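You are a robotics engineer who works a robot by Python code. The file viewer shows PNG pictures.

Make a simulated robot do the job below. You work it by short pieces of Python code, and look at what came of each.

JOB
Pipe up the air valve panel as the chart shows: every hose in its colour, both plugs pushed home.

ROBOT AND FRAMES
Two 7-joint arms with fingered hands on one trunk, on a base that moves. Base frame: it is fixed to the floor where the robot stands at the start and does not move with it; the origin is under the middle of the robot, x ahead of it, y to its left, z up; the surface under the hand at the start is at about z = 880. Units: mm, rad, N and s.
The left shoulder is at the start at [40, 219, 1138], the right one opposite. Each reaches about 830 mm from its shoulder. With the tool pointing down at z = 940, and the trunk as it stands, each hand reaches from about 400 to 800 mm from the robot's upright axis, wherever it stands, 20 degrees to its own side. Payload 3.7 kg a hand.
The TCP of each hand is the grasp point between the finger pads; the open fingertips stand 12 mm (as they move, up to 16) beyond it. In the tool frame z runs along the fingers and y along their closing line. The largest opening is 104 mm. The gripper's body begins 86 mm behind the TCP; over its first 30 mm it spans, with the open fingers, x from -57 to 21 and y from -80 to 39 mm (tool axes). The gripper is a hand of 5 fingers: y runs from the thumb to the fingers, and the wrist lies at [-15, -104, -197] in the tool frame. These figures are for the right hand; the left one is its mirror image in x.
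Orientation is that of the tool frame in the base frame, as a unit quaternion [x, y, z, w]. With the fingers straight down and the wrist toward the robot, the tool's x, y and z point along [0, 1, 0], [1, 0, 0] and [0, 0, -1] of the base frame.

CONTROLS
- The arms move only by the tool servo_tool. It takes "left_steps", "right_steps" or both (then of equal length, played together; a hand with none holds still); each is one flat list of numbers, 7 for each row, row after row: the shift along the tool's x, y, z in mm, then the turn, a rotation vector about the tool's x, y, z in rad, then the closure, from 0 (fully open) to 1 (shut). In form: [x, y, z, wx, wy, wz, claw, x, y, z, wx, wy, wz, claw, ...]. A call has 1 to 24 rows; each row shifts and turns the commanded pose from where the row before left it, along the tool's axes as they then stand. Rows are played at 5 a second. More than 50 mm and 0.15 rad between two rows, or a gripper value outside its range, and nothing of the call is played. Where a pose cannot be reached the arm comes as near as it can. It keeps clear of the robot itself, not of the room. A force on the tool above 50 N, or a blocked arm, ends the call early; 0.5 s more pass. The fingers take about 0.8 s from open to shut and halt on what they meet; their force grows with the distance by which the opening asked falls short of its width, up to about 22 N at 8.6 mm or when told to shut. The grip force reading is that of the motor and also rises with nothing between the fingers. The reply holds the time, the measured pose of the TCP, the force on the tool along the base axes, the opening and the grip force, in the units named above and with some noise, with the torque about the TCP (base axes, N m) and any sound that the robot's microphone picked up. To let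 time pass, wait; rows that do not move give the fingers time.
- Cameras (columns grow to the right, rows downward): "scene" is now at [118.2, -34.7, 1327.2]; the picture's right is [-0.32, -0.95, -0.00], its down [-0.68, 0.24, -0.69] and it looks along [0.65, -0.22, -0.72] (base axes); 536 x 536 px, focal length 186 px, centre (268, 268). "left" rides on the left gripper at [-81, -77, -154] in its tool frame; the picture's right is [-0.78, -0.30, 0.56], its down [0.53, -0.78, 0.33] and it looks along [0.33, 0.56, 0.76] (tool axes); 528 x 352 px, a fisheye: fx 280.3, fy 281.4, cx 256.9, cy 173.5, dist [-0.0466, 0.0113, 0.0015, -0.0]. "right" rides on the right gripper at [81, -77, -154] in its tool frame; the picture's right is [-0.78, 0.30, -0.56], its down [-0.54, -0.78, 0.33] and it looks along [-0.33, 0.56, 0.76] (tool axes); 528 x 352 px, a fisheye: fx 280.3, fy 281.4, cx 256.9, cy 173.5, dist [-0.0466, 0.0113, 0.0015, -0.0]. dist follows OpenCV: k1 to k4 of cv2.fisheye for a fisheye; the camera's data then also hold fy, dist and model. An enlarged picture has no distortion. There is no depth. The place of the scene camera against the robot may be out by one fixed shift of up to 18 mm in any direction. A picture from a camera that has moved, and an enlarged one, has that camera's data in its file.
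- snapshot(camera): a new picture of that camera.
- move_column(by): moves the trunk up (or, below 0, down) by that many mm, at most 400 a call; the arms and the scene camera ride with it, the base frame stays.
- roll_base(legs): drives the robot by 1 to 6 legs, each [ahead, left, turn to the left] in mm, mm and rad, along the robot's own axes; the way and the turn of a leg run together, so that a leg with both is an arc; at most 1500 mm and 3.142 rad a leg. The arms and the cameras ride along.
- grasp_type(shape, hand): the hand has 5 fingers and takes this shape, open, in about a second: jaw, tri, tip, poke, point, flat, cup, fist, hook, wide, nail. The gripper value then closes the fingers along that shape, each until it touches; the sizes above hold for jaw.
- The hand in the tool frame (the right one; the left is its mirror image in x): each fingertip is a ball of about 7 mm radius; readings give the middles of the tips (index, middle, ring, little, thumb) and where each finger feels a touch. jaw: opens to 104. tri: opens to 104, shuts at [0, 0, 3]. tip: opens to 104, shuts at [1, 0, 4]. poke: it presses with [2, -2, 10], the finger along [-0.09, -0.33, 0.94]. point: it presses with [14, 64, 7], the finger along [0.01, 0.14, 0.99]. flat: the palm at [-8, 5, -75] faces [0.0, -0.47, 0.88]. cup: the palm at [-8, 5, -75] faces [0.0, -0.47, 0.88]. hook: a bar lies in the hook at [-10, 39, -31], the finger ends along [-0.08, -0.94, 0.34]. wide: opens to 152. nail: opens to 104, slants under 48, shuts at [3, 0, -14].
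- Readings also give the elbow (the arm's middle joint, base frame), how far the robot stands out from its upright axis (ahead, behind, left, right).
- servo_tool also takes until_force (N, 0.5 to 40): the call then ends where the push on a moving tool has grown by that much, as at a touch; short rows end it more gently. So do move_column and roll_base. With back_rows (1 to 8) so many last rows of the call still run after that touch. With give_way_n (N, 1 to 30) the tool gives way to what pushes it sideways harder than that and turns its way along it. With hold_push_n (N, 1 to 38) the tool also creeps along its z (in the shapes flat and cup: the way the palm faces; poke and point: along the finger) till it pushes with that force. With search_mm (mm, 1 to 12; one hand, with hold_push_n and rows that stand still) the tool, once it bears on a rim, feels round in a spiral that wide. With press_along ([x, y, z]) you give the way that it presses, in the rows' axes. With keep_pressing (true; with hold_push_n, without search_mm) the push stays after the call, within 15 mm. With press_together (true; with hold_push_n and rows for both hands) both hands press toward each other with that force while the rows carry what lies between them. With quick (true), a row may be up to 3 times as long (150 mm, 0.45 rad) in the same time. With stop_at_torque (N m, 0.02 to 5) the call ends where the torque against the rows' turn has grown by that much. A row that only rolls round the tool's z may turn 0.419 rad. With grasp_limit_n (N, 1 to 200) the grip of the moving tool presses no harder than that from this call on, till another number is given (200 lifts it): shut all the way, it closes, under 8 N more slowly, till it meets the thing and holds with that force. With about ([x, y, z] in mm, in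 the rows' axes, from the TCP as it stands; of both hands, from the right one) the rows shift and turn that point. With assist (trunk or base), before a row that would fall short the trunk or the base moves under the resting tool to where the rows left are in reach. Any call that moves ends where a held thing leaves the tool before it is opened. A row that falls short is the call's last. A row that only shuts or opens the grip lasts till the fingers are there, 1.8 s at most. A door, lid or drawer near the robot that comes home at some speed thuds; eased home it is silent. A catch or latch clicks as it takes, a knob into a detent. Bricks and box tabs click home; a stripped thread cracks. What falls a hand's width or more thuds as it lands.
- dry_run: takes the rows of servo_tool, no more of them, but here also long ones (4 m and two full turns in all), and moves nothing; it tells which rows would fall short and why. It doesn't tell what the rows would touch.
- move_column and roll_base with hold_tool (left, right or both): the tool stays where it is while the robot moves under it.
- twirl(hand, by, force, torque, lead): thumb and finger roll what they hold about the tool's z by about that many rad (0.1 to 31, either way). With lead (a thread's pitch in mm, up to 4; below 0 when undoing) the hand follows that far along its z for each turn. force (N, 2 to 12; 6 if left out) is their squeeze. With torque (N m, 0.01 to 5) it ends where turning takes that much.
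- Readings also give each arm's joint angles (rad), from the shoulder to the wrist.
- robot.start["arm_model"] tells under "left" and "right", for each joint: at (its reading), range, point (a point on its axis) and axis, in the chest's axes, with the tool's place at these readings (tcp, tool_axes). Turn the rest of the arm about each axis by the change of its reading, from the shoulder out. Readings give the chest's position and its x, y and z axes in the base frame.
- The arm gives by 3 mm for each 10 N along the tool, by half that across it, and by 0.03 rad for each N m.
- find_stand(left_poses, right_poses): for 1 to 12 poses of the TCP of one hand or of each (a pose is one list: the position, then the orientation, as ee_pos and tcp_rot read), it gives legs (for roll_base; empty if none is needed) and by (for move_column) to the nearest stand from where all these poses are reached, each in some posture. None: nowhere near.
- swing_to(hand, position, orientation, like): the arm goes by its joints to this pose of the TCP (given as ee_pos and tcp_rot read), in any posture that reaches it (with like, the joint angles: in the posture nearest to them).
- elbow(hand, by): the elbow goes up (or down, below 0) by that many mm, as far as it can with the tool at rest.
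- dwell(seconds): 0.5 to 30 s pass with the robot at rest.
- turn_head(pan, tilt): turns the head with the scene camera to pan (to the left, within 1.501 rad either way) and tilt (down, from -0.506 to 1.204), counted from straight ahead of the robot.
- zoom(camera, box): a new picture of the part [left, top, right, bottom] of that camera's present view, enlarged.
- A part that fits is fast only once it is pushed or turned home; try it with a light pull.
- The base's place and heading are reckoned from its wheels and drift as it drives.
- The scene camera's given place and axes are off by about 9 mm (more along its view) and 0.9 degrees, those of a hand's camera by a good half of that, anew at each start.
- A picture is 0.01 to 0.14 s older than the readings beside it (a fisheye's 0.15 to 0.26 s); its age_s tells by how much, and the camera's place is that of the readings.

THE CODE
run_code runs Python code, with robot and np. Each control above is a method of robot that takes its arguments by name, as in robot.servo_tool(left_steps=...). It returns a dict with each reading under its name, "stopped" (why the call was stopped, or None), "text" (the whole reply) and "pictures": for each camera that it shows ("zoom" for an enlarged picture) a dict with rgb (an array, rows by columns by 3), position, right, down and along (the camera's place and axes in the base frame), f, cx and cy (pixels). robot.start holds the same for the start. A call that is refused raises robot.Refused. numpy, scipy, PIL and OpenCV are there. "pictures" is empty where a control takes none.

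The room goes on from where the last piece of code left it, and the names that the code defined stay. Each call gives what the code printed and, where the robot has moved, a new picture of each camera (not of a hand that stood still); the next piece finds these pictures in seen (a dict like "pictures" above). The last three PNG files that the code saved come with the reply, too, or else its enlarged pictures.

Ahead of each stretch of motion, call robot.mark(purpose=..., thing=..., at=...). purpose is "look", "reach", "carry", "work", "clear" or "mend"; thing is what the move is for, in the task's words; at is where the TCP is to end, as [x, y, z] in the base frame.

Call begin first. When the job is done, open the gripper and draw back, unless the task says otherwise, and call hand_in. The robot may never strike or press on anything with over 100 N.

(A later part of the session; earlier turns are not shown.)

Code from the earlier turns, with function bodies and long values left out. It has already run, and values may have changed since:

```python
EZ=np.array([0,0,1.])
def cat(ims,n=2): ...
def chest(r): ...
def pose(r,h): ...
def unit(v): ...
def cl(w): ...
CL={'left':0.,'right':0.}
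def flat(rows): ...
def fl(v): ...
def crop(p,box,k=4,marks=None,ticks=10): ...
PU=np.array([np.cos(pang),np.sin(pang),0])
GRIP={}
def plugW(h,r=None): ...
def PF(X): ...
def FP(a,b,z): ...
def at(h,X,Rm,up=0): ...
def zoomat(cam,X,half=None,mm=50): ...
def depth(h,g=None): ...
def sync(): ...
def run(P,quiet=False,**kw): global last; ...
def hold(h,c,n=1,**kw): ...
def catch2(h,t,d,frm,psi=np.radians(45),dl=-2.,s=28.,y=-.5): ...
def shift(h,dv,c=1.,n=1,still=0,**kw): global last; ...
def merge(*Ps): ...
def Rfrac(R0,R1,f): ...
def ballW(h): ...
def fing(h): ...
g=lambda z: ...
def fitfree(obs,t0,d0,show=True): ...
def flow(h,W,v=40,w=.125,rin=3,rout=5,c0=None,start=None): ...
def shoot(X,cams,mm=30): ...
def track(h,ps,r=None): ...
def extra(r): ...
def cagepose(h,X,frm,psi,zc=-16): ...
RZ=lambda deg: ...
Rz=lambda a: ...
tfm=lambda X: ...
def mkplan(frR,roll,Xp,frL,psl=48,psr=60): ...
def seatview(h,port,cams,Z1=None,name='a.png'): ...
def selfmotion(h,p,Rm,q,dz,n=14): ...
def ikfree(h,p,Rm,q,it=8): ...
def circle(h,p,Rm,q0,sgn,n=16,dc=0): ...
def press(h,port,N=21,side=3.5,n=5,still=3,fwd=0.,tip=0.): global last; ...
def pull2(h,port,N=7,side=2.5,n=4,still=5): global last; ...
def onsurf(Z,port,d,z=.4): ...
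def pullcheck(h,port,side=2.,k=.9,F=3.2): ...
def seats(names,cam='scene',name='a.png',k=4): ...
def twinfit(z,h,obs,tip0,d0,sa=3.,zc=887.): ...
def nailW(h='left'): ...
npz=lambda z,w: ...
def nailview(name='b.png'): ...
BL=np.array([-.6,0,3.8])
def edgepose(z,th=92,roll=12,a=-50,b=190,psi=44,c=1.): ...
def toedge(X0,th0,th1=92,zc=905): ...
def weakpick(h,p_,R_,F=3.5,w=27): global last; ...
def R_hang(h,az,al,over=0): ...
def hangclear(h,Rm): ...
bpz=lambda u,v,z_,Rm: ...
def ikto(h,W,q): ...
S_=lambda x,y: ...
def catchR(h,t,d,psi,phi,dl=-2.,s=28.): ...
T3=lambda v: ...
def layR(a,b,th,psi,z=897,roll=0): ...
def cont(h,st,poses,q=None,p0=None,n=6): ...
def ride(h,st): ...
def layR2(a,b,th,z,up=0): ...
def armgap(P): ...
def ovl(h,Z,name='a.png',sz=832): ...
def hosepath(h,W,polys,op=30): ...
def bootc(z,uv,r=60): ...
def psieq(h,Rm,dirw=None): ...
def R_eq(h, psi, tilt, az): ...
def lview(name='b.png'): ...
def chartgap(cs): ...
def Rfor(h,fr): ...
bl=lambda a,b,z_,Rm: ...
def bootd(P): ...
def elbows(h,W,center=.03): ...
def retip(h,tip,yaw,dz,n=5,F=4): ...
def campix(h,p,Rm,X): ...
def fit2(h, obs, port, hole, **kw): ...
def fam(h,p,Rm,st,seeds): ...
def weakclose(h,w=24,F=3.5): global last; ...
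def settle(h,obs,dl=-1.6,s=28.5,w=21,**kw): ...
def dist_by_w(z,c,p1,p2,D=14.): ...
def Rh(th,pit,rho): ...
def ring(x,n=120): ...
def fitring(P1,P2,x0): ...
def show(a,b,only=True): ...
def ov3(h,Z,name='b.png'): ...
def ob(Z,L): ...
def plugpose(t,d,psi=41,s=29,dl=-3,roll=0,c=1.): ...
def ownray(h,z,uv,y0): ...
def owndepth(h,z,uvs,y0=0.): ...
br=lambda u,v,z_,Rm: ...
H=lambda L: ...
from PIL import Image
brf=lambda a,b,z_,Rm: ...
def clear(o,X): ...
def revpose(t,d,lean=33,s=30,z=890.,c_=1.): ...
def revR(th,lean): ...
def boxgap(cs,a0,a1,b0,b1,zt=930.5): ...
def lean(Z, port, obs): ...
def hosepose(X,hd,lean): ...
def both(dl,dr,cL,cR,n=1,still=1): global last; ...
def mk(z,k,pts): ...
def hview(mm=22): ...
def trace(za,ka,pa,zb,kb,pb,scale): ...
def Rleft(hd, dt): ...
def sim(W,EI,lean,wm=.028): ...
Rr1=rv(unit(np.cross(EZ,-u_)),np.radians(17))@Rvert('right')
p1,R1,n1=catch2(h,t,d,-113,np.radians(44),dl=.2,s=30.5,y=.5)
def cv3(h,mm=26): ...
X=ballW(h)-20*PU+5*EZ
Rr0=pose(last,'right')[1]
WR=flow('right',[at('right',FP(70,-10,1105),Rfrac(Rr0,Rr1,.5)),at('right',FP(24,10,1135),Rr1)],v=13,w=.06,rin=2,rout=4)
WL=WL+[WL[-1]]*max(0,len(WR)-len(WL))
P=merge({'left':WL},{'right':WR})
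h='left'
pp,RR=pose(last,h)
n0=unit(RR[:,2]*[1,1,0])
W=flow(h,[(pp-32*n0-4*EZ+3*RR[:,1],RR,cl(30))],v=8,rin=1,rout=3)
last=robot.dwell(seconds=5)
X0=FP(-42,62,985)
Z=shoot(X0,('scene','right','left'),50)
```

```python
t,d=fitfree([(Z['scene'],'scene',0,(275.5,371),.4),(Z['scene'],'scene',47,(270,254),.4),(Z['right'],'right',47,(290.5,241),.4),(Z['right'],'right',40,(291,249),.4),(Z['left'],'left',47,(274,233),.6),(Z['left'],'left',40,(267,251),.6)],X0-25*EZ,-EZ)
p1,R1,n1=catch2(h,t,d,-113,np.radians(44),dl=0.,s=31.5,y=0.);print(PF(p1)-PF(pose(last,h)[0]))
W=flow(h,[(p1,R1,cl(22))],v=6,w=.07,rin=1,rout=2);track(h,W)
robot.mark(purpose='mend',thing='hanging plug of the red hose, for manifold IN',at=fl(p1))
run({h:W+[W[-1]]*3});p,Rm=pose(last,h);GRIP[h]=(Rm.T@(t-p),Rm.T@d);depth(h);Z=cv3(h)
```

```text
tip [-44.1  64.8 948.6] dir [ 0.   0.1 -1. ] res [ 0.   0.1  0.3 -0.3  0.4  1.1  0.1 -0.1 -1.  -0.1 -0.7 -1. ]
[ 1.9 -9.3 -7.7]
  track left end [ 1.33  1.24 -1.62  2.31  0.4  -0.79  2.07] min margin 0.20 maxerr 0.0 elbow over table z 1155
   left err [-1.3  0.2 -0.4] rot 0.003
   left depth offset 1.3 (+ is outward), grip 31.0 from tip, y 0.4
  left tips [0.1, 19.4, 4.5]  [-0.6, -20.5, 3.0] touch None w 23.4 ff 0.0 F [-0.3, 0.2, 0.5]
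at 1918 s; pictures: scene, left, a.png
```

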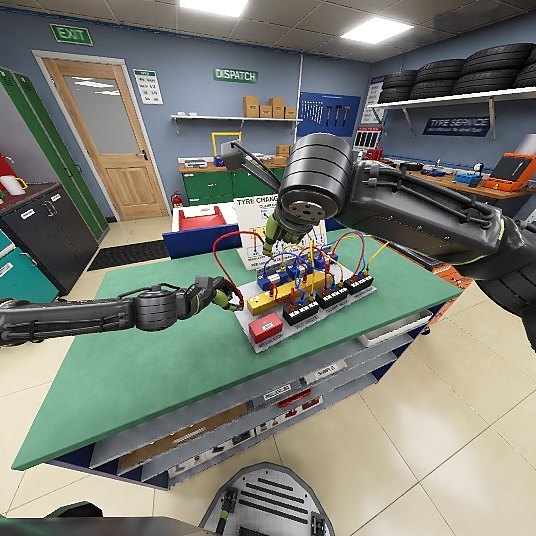

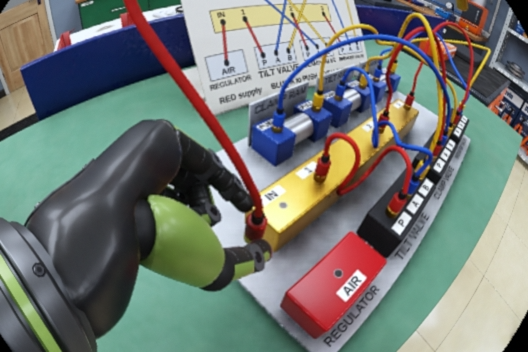

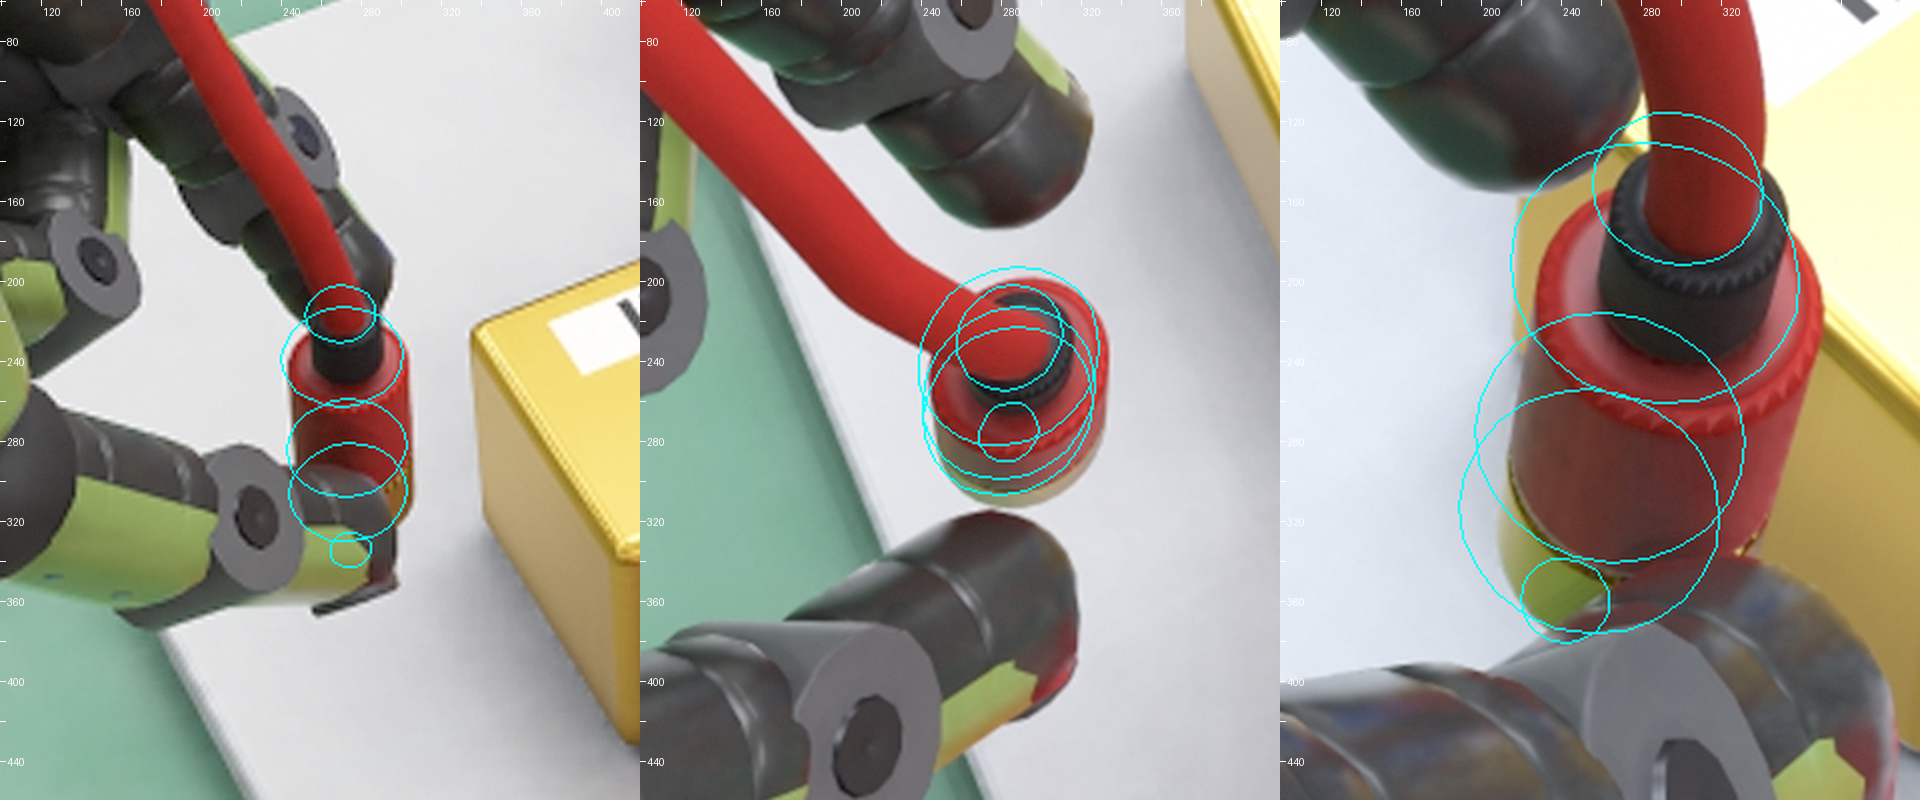

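```python
tw,dw_=plugW(h);pp,RR=pose(last,h);n_=depth(h)[3]
shift(h,RR@(1.8*n_+np.array([0,-.6,0])),c=cl(18),n=2,still=3);pp,RR=pose(last,h);GRIP[h]=(RR.T@(tw-pp),RR.T@dw_);depth(h);Z=cv3(h)
```

```text
left depth offset 1.3 (+ is outward), grip 31.0 from tip, y 0.4
   left depth offset 0.8 (+ is outward), grip 31.7 from tip, y 0.8
  left tips [-1.2, 14.1, 4.4]  [0.3, -15.1, 1.8] touch None w 17.2 ff 0.6 F [-0.3, -0.1, -0.2]
at 1920 s; pictures: scene, left, a.png
```

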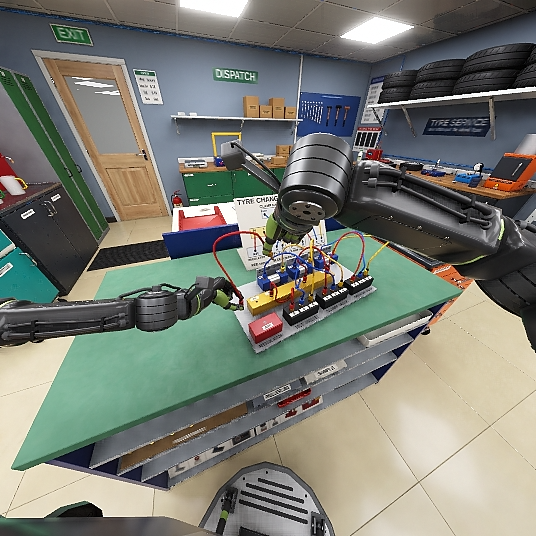

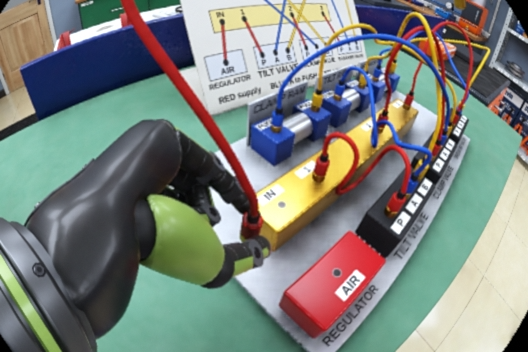

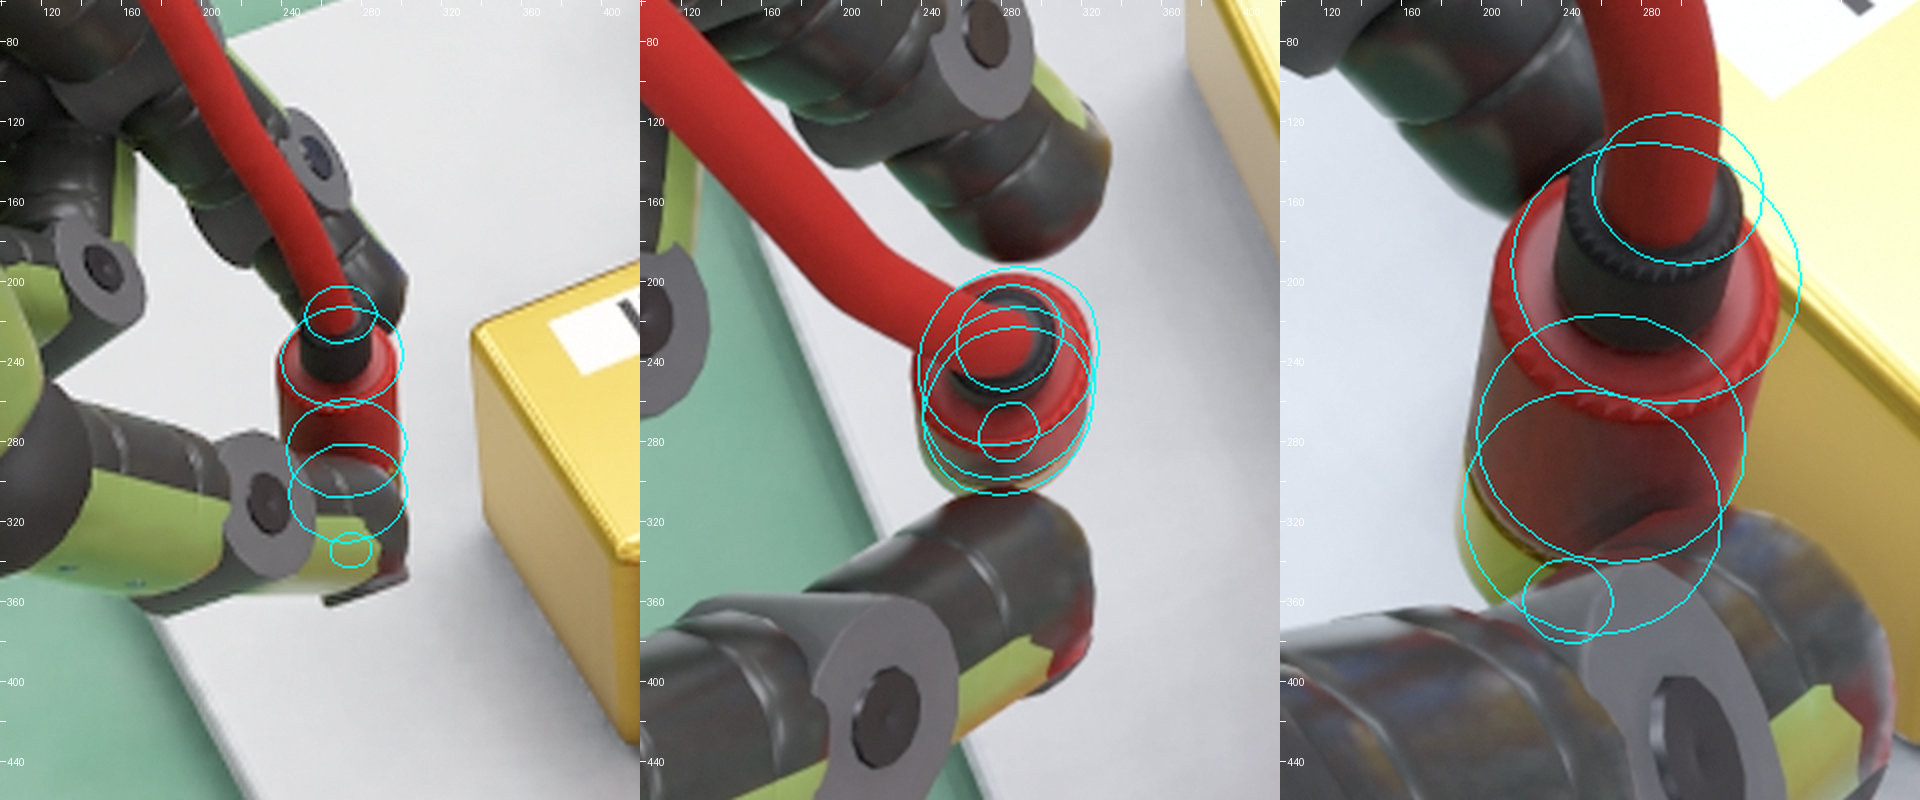

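```python
Xv=plugW(h)[0]-26*plugW(h)[1]
def edge(z):
    a=z['rgb'].astype(int)[232:250,230:350];m=(a[...,0]>a[...,1]+45)|(a.max(-1)<75);cols=np.where(m.mean(0)>.5)[0];return 230+cols.max()
o=[]
for i in range(6):
    last=robot.dwell(seconds=.5 if i else 2.);sync();z=zoomat('right',Xv,mm=26);o.append((round(last['time'],1) if 'time' in last else i,edge(z)))
print(o,edge(Z['right']));Z=cv3(h)
```

```text
[(0, np.int64(325)), (1, np.int64(325)), (2, np.int64(325)), (3, np.int64(325)), (4, np.int64(325)), (5, np.int64(325))] 325
  left tips [-0.1, 16.7, 4.6]  [0.0, -17.2, 3.1] touch None w 15.1 ff 0.1 F [-0.4, 0.1, -0.4]
at 1925 s; pictures: scene, a.png
```

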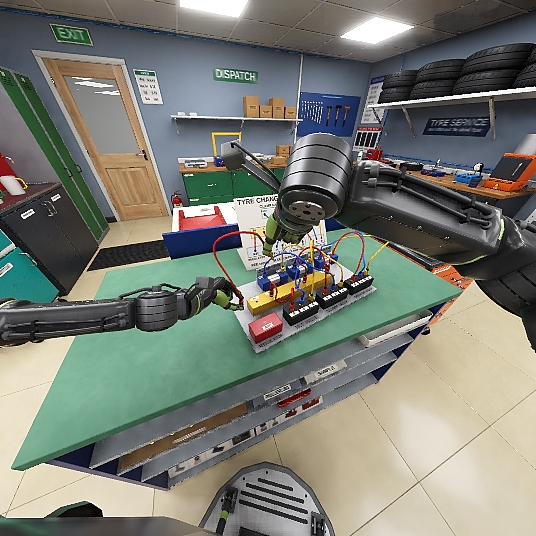

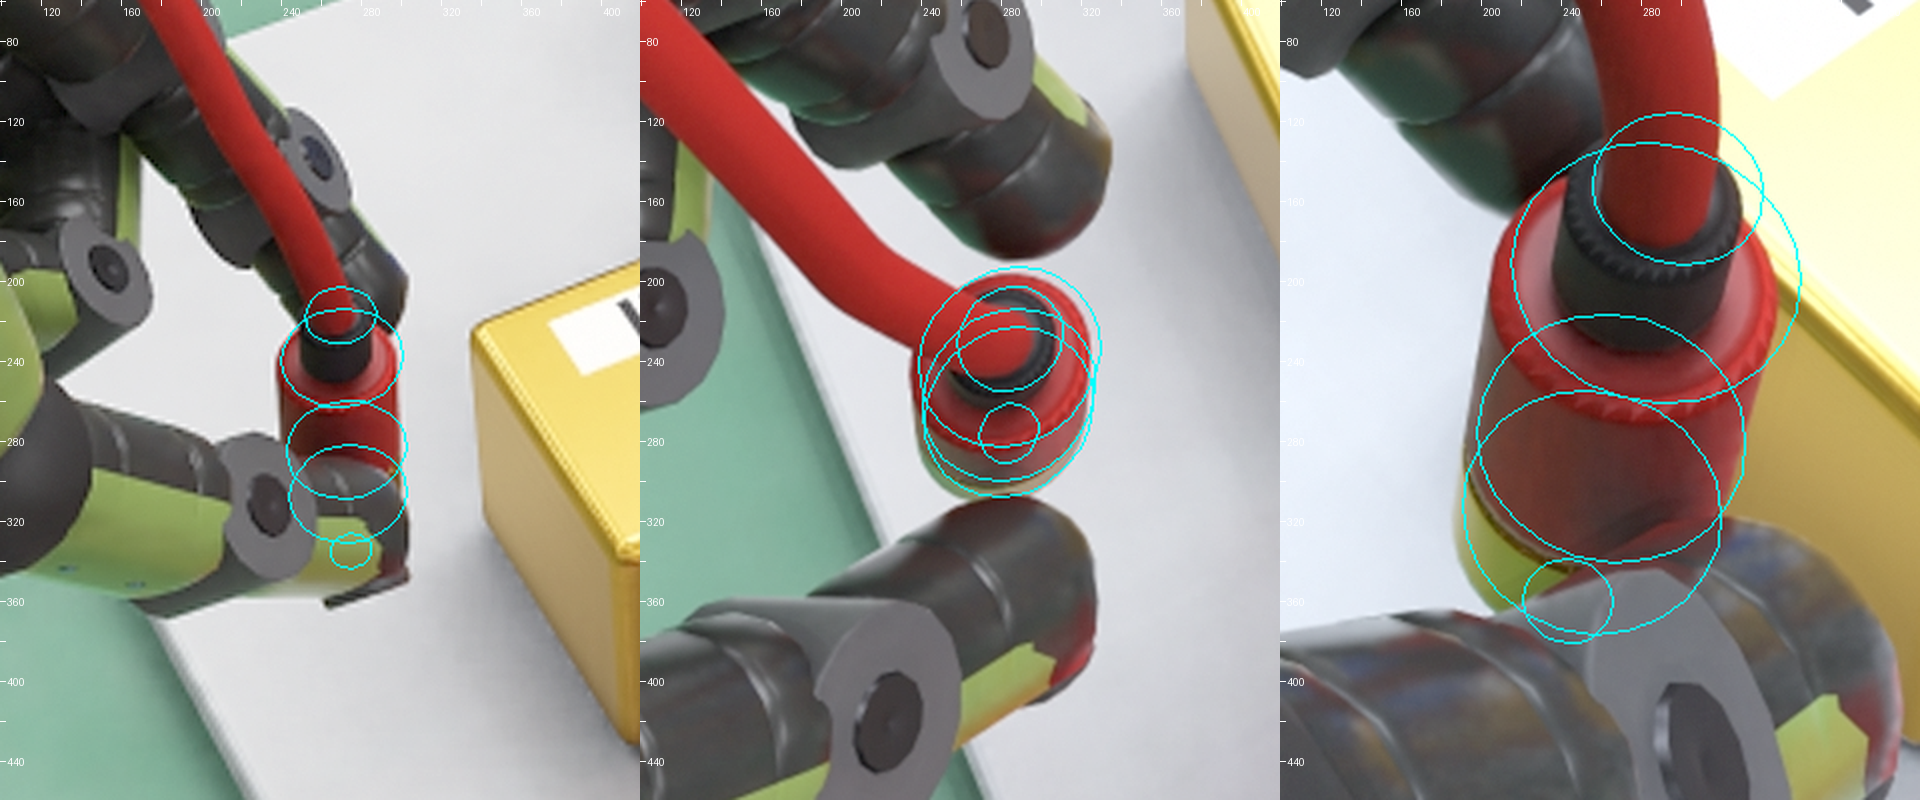

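```python
tw,dw_=plugW(h);pp,RR=pose(last,h)
shift(h,RR@(-.7*n_),c=cl(18),n=1,still=2);pp,RR=pose(last,h);GRIP[h]=(RR.T@(tw-pp),RR.T@dw_);Z=cv3(h)
```

```text
>> ['stopped in row 2 (left hand): the held thing left the tool; the commanded pose is now the measured one']
  left tips [-0.1, 16.7, 4.6]  [0.0, -17.2, 3.1] touch None w 15.1 ff 0.0 F [0.2, -0.2, 0.4]
at 1926 s; pictures: scene, a.png
```

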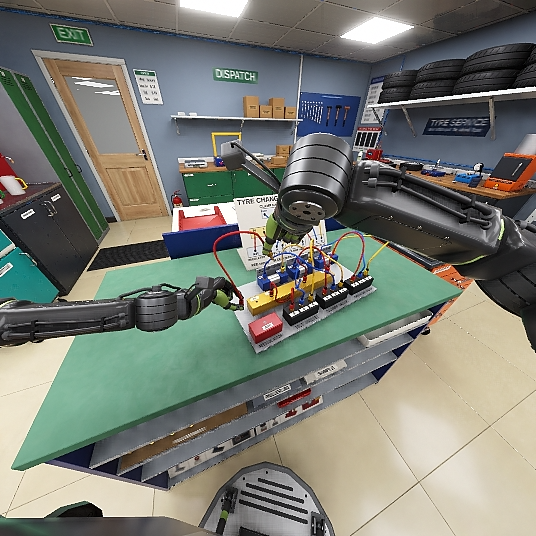

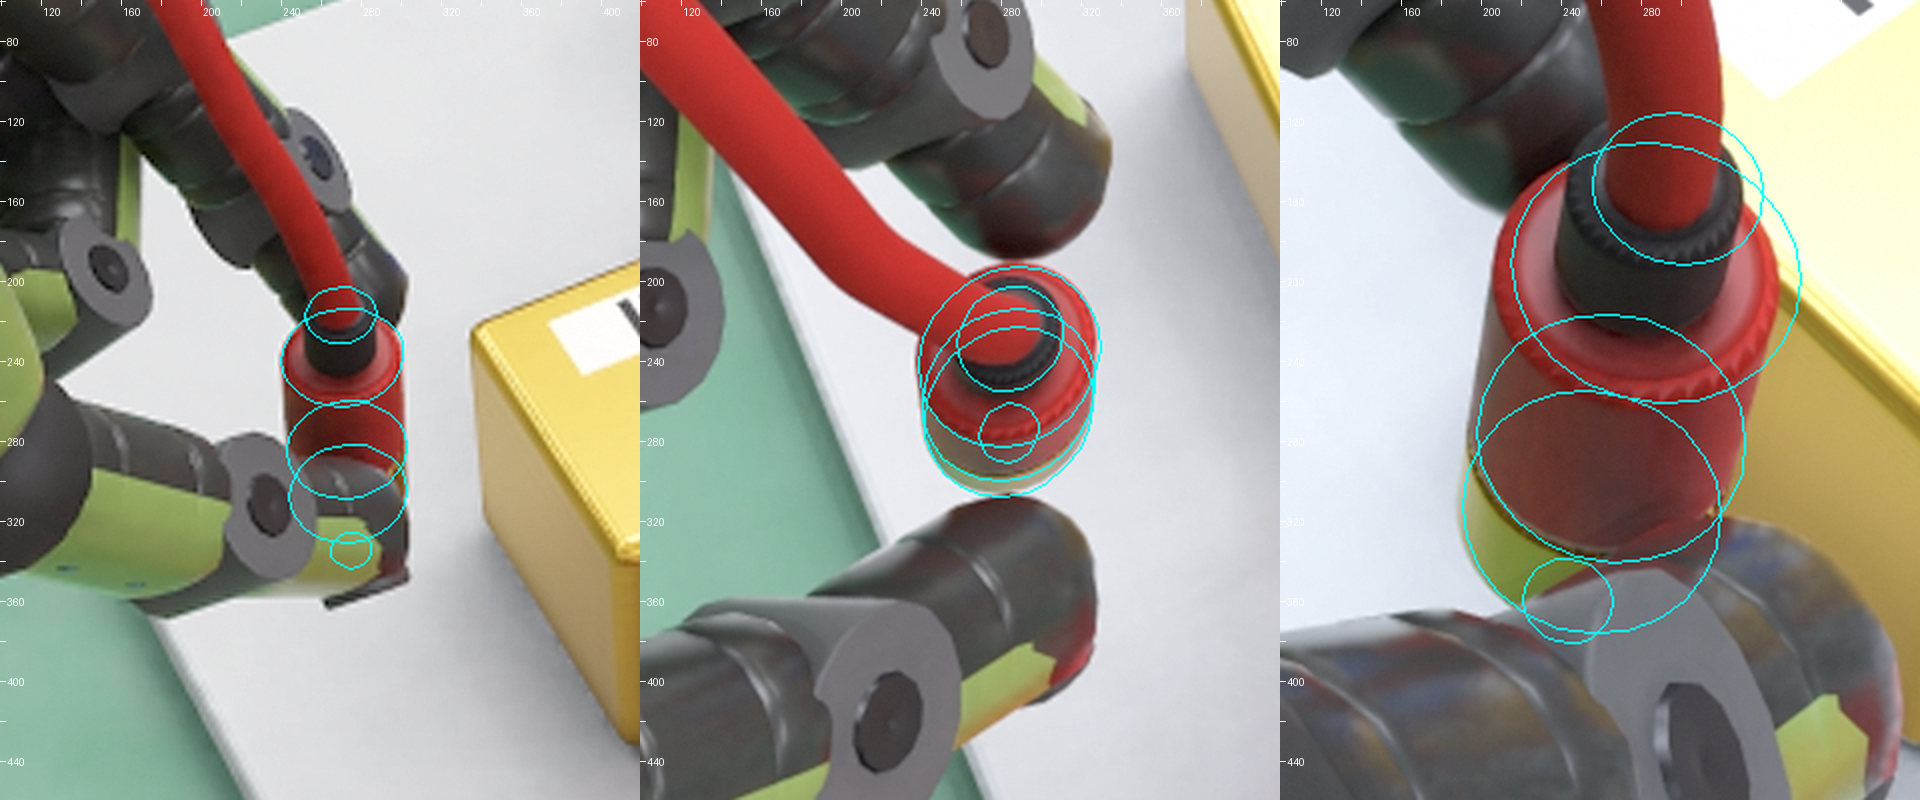

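```python
RR=pose(last,h)[1];shift(h,RR@(-.8*n_+np.array([0,.3,0])),c=cl(19),n=1,still=3);Z=cv3(h);e0=edge(Z['right']);last=robot.dwell(seconds=.5);sync();print(e0,edge(zoomat('right',plugW(h)[0]-26*plugW(h)[1],mm=26)))
```

```text
left tips [-0.1, 16.7, 4.6]  [0.0, -17.2, 3.1] touch None w 15.1 ff 0.1 F [0.4, -0.5, -0.2]
337 337
at 1928 s; pictures: scene, a.png
```

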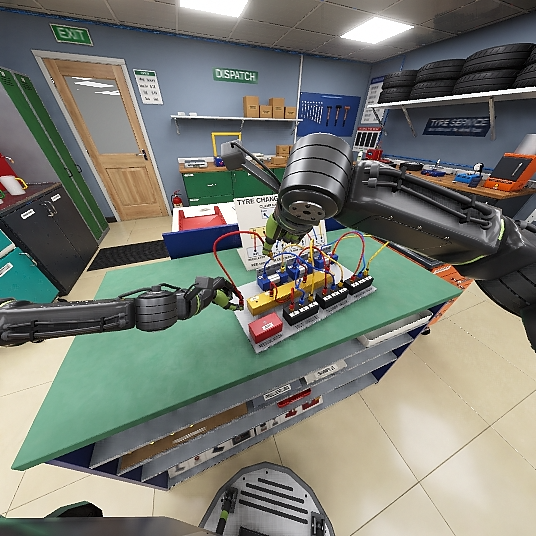

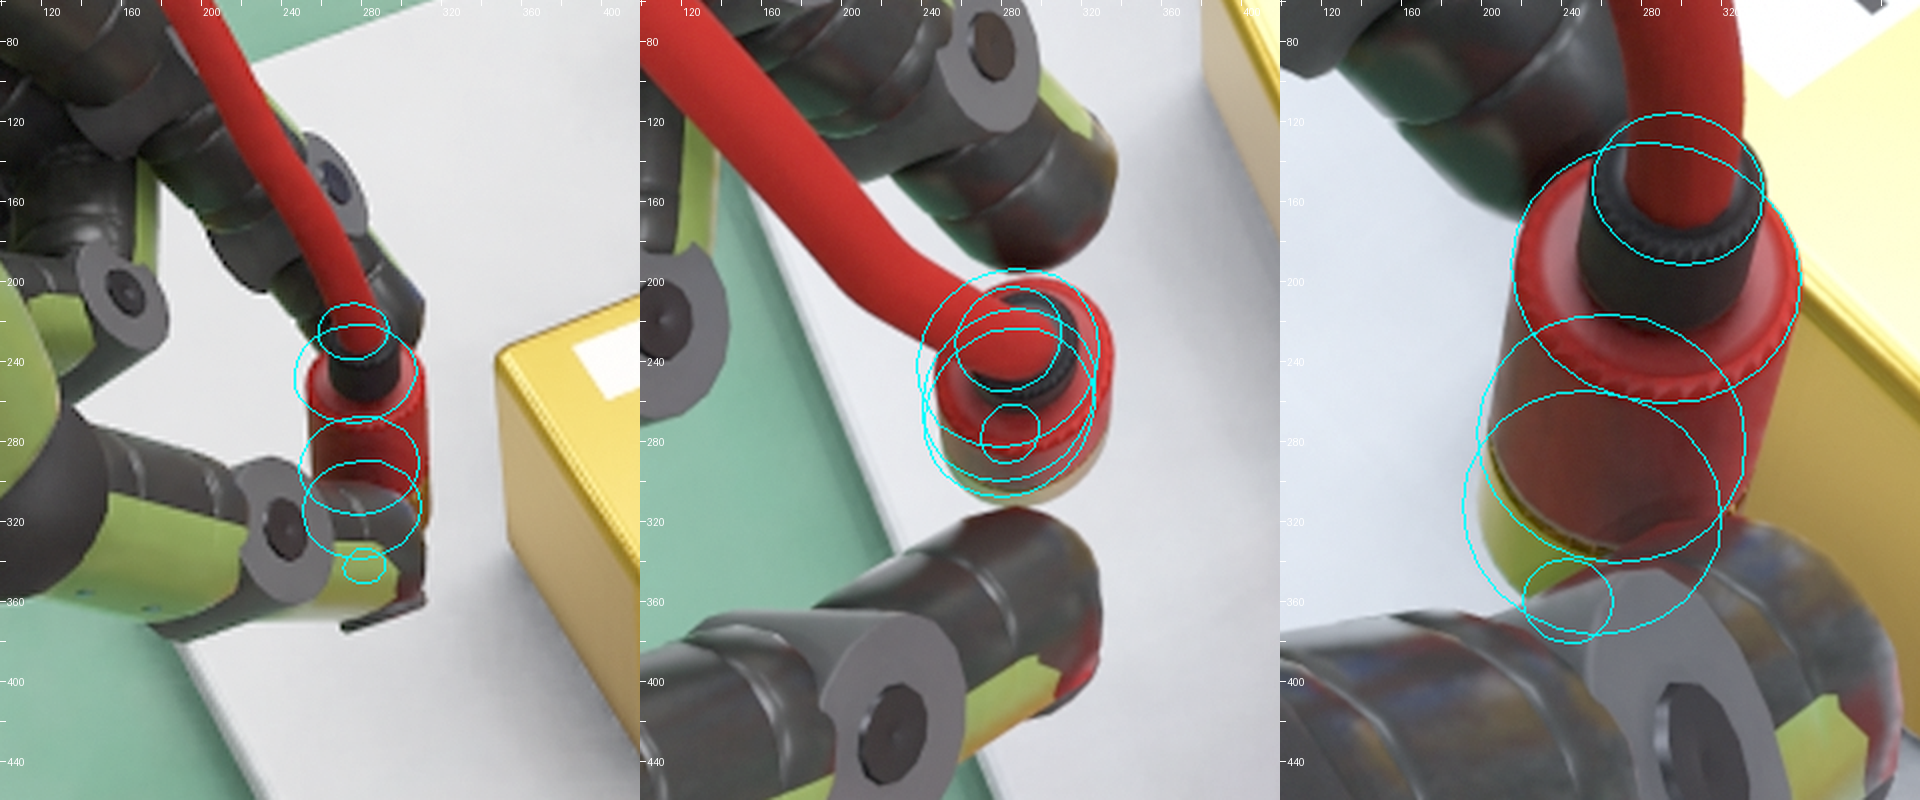

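```python
hold(h,1.,n=2,grasp_limit_n=200);Z=cv3(h)
```

```text
left tips [-1.0, 10.4, 3.2]  [0.4, -12.4, 2.8] touch [[-0.6, 6.2, 4.3], None, None, None, [-0.2, -8.0, 4.0]] w 6.0 ff 9.7 F [-0.5, 0.3, 0.5]
at 1929 s; pictures: scene, left, a.png
```

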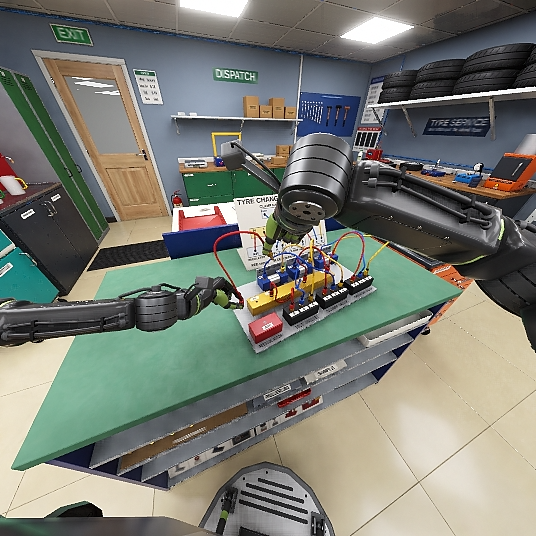

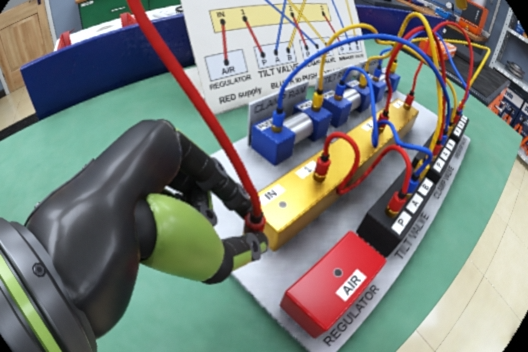

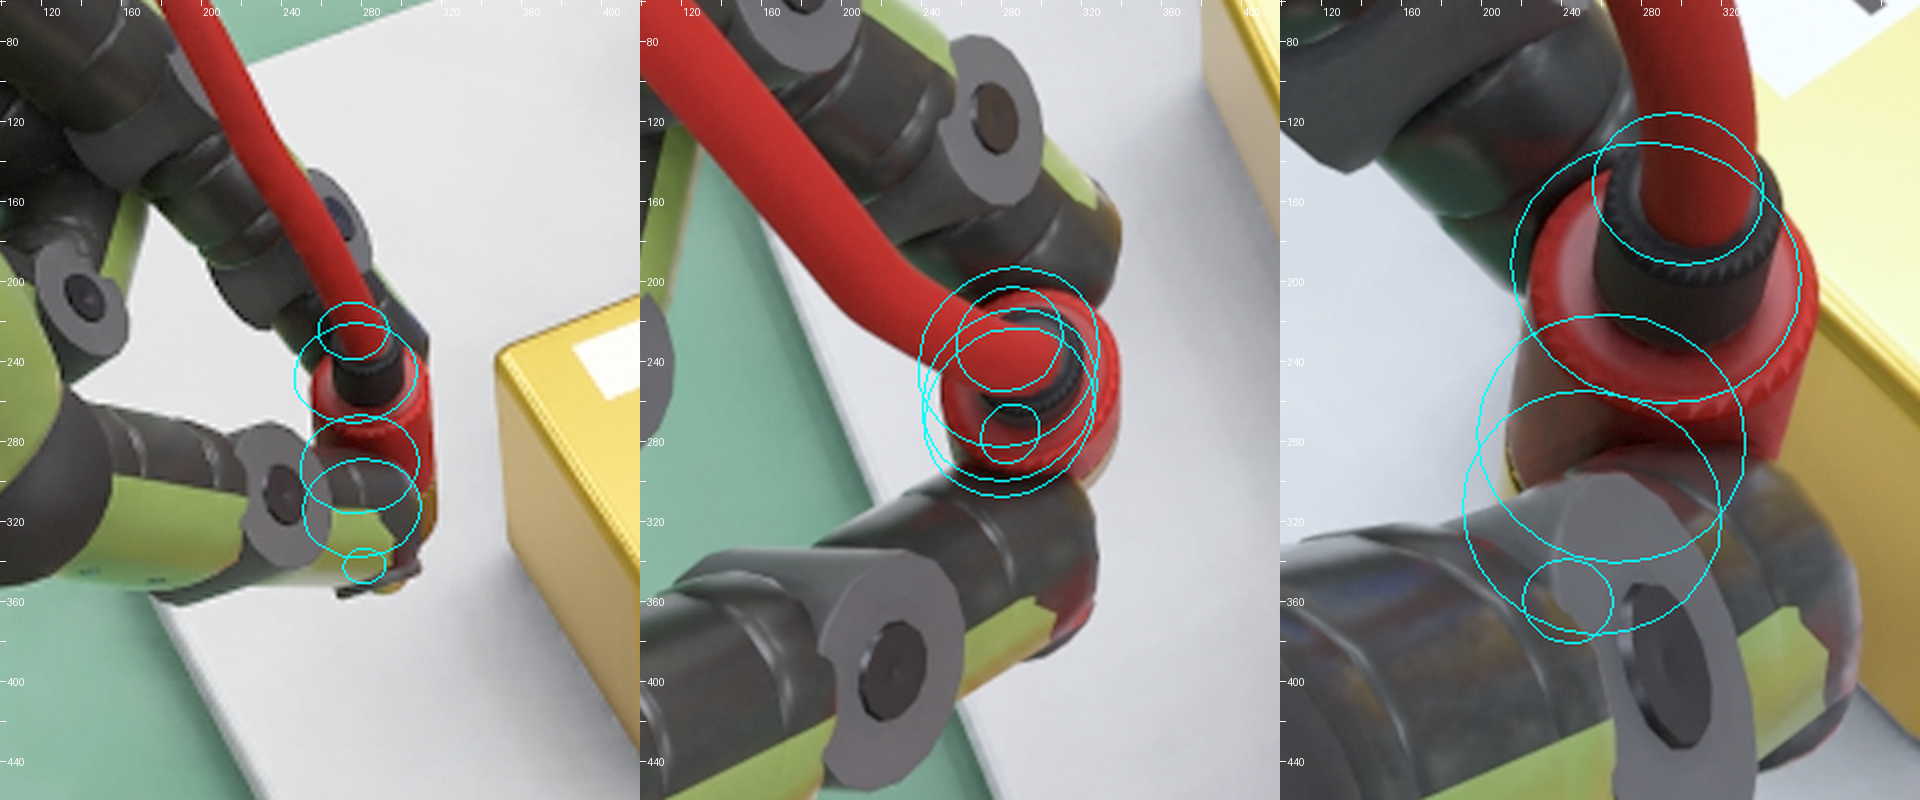

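```python
RR=pose(last,h)[1];shift(h,RR@(1.*n_),c=cl(19),n=2,still=3);last=robot.dwell(seconds=2.5);sync();Z=cv3(h);e0=edge(Z['right']);last=robot.dwell(seconds=.5);sync();print(e0,edge(zoomat('right',plugW(h)[0]-26*plugW(h)[1],mm=26)))
```

```text
left tips [-0.6, 16.5, 4.8]  [0.4, -18.7, 3.1] touch None w 20.3 ff 0.0 F [0.0, -0.2, -0.3]
317 317
at 1934 s; pictures: scene, left, a.png
```

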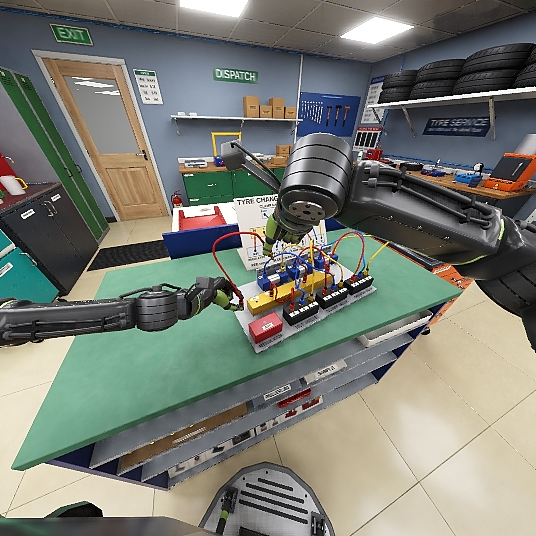

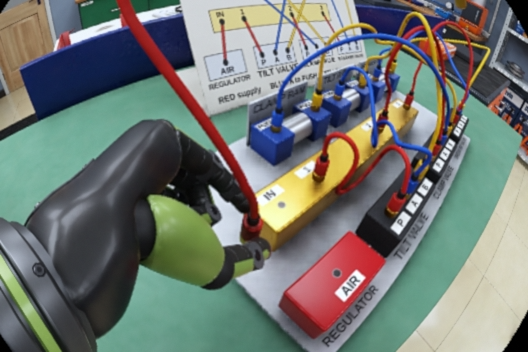

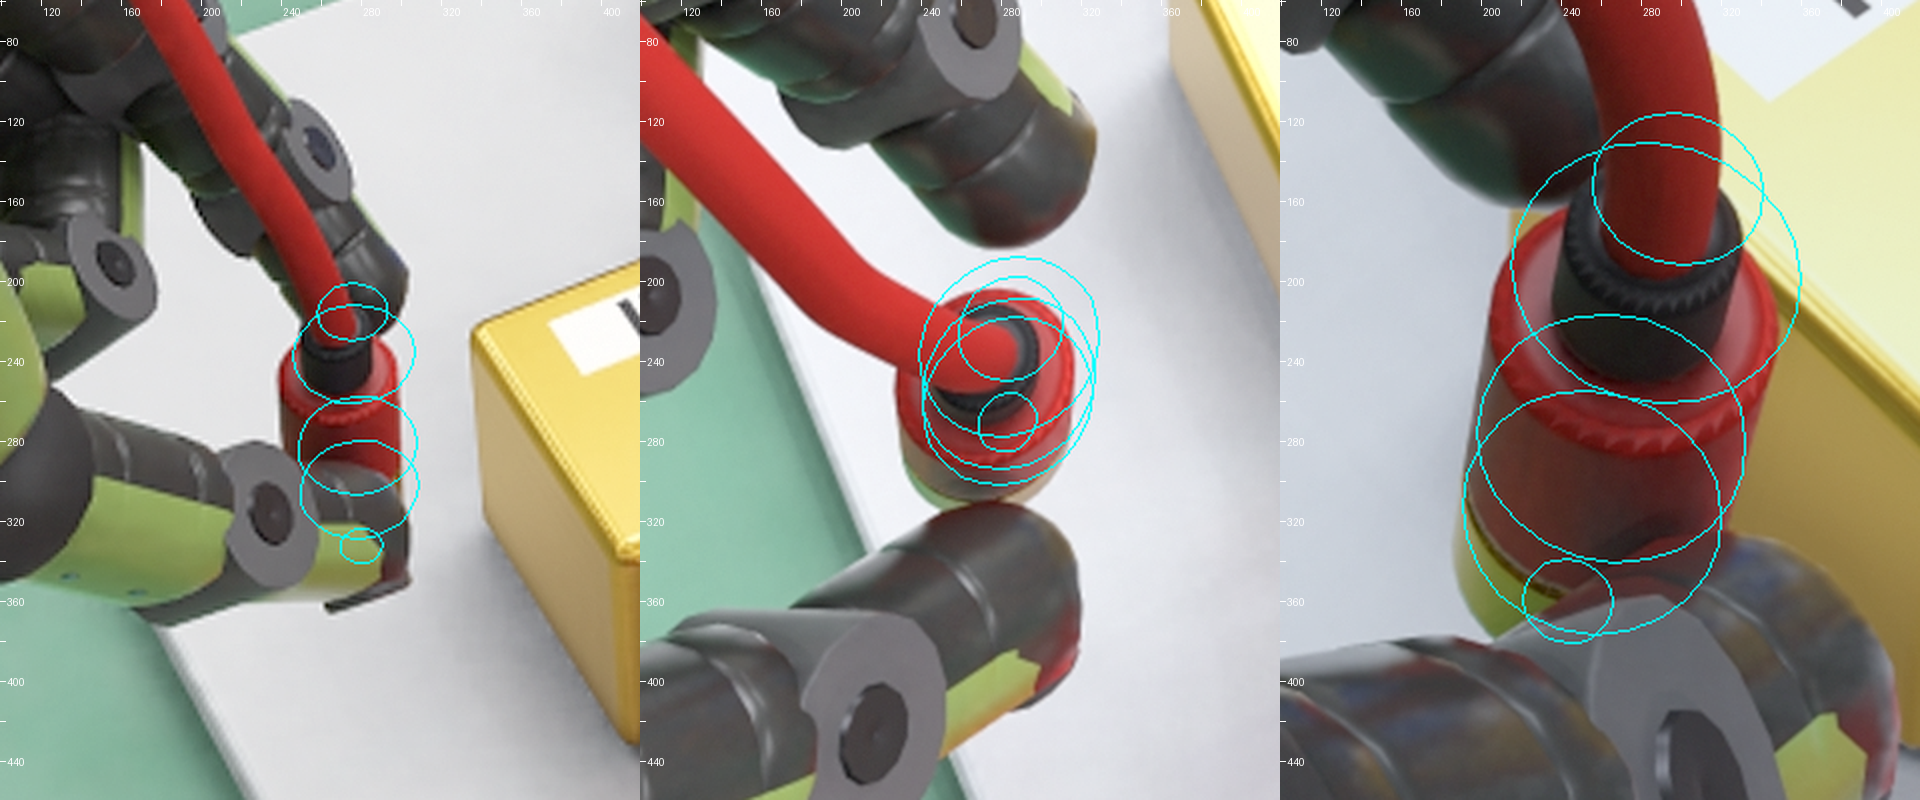

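```python
RR=pose(last,h)[1];shift(h,RR@(-.55*n_)-.8*EZ,c=cl(19),n=1,still=3);Z=cv3(h);e0=edge(Z['right']);print(e0)
```

```text
left tips [-0.6, 16.5, 4.8]  [0.4, -18.7, 3.1] touch None w 20.3 ff 0.1 F [-0.4, 0.0, 0.6]
326
at 1935 s; pictures: scene, a.png
```

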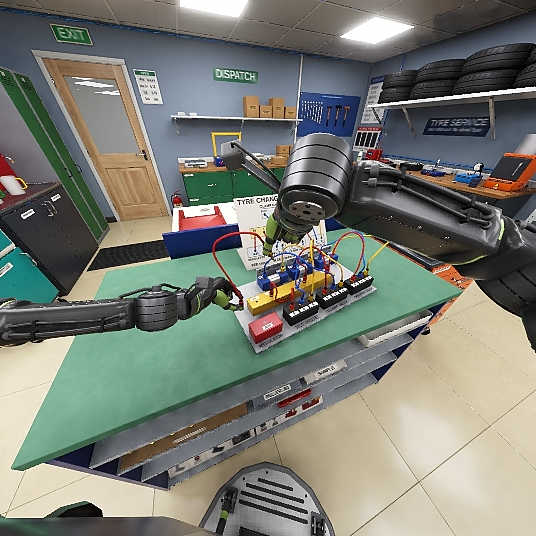

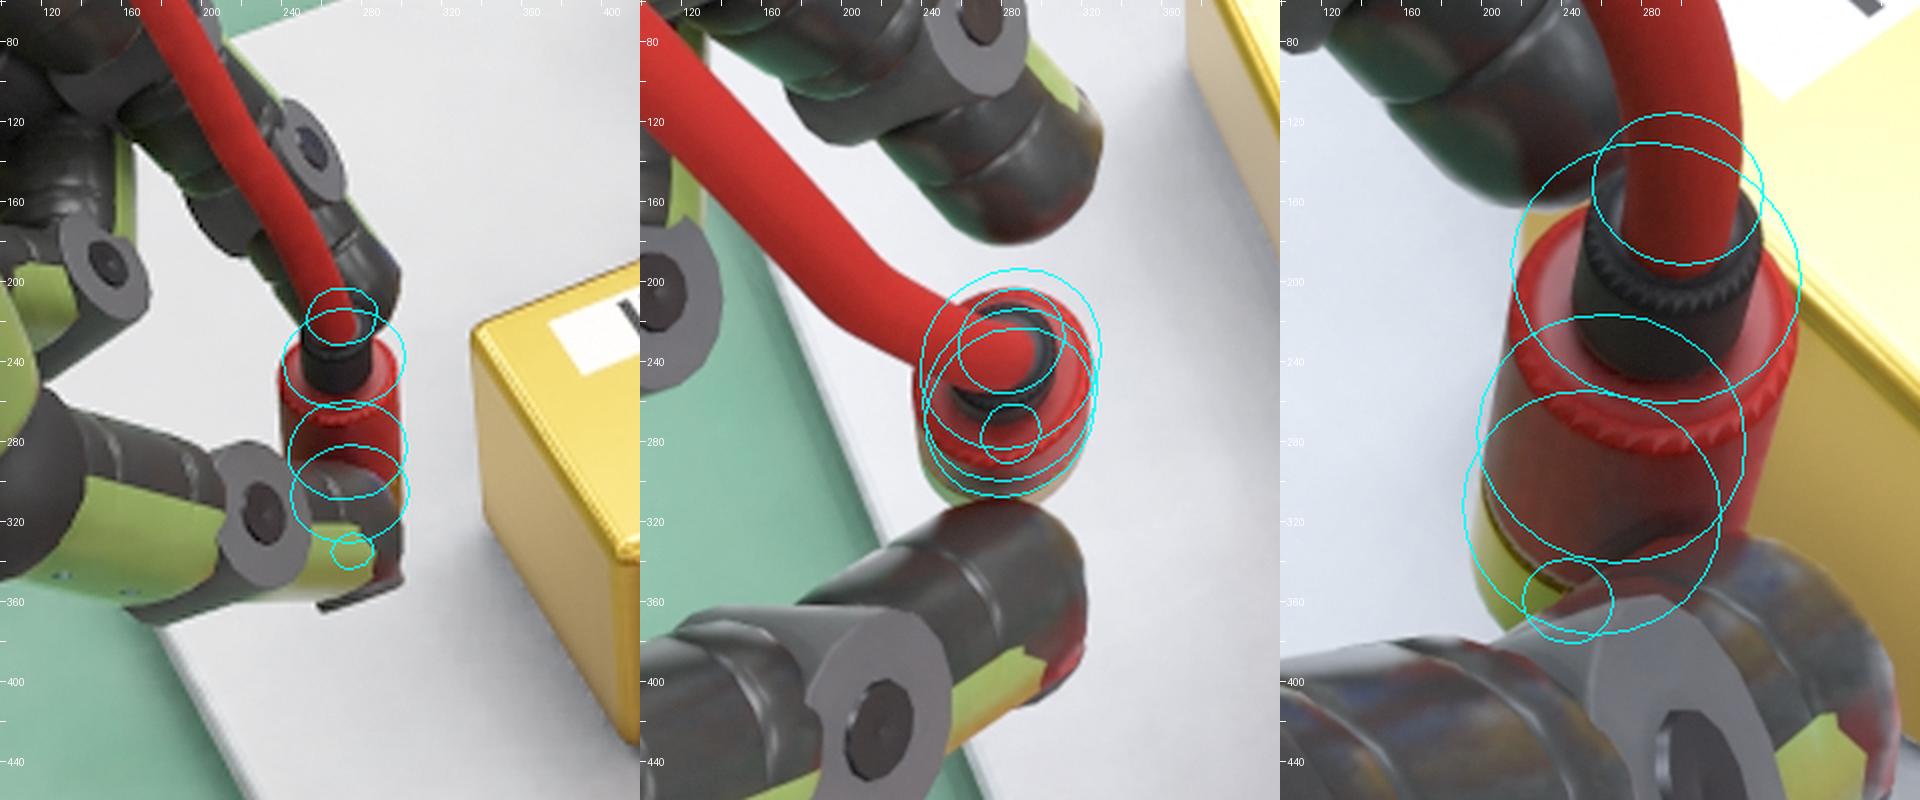

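```python
RR=pose(last,h)[1];shift(h,RR@(.25*n_),c=cl(19),n=1,still=1);hold(h,1.,n=2,grasp_limit_n=200);Z=cv3(h)
```

```text
left tips [-0.6, 10.1, 3.9]  [1.6, -12.3, 1.5] touch [[-0.3, 5.8, 3.0], None, None, None, [-0.5, -7.0, 3.5]] w 10.2 ff 21.5 F [-0.2, -0.2, 0.0]
at 1938 s; pictures: scene, left, a.png
```

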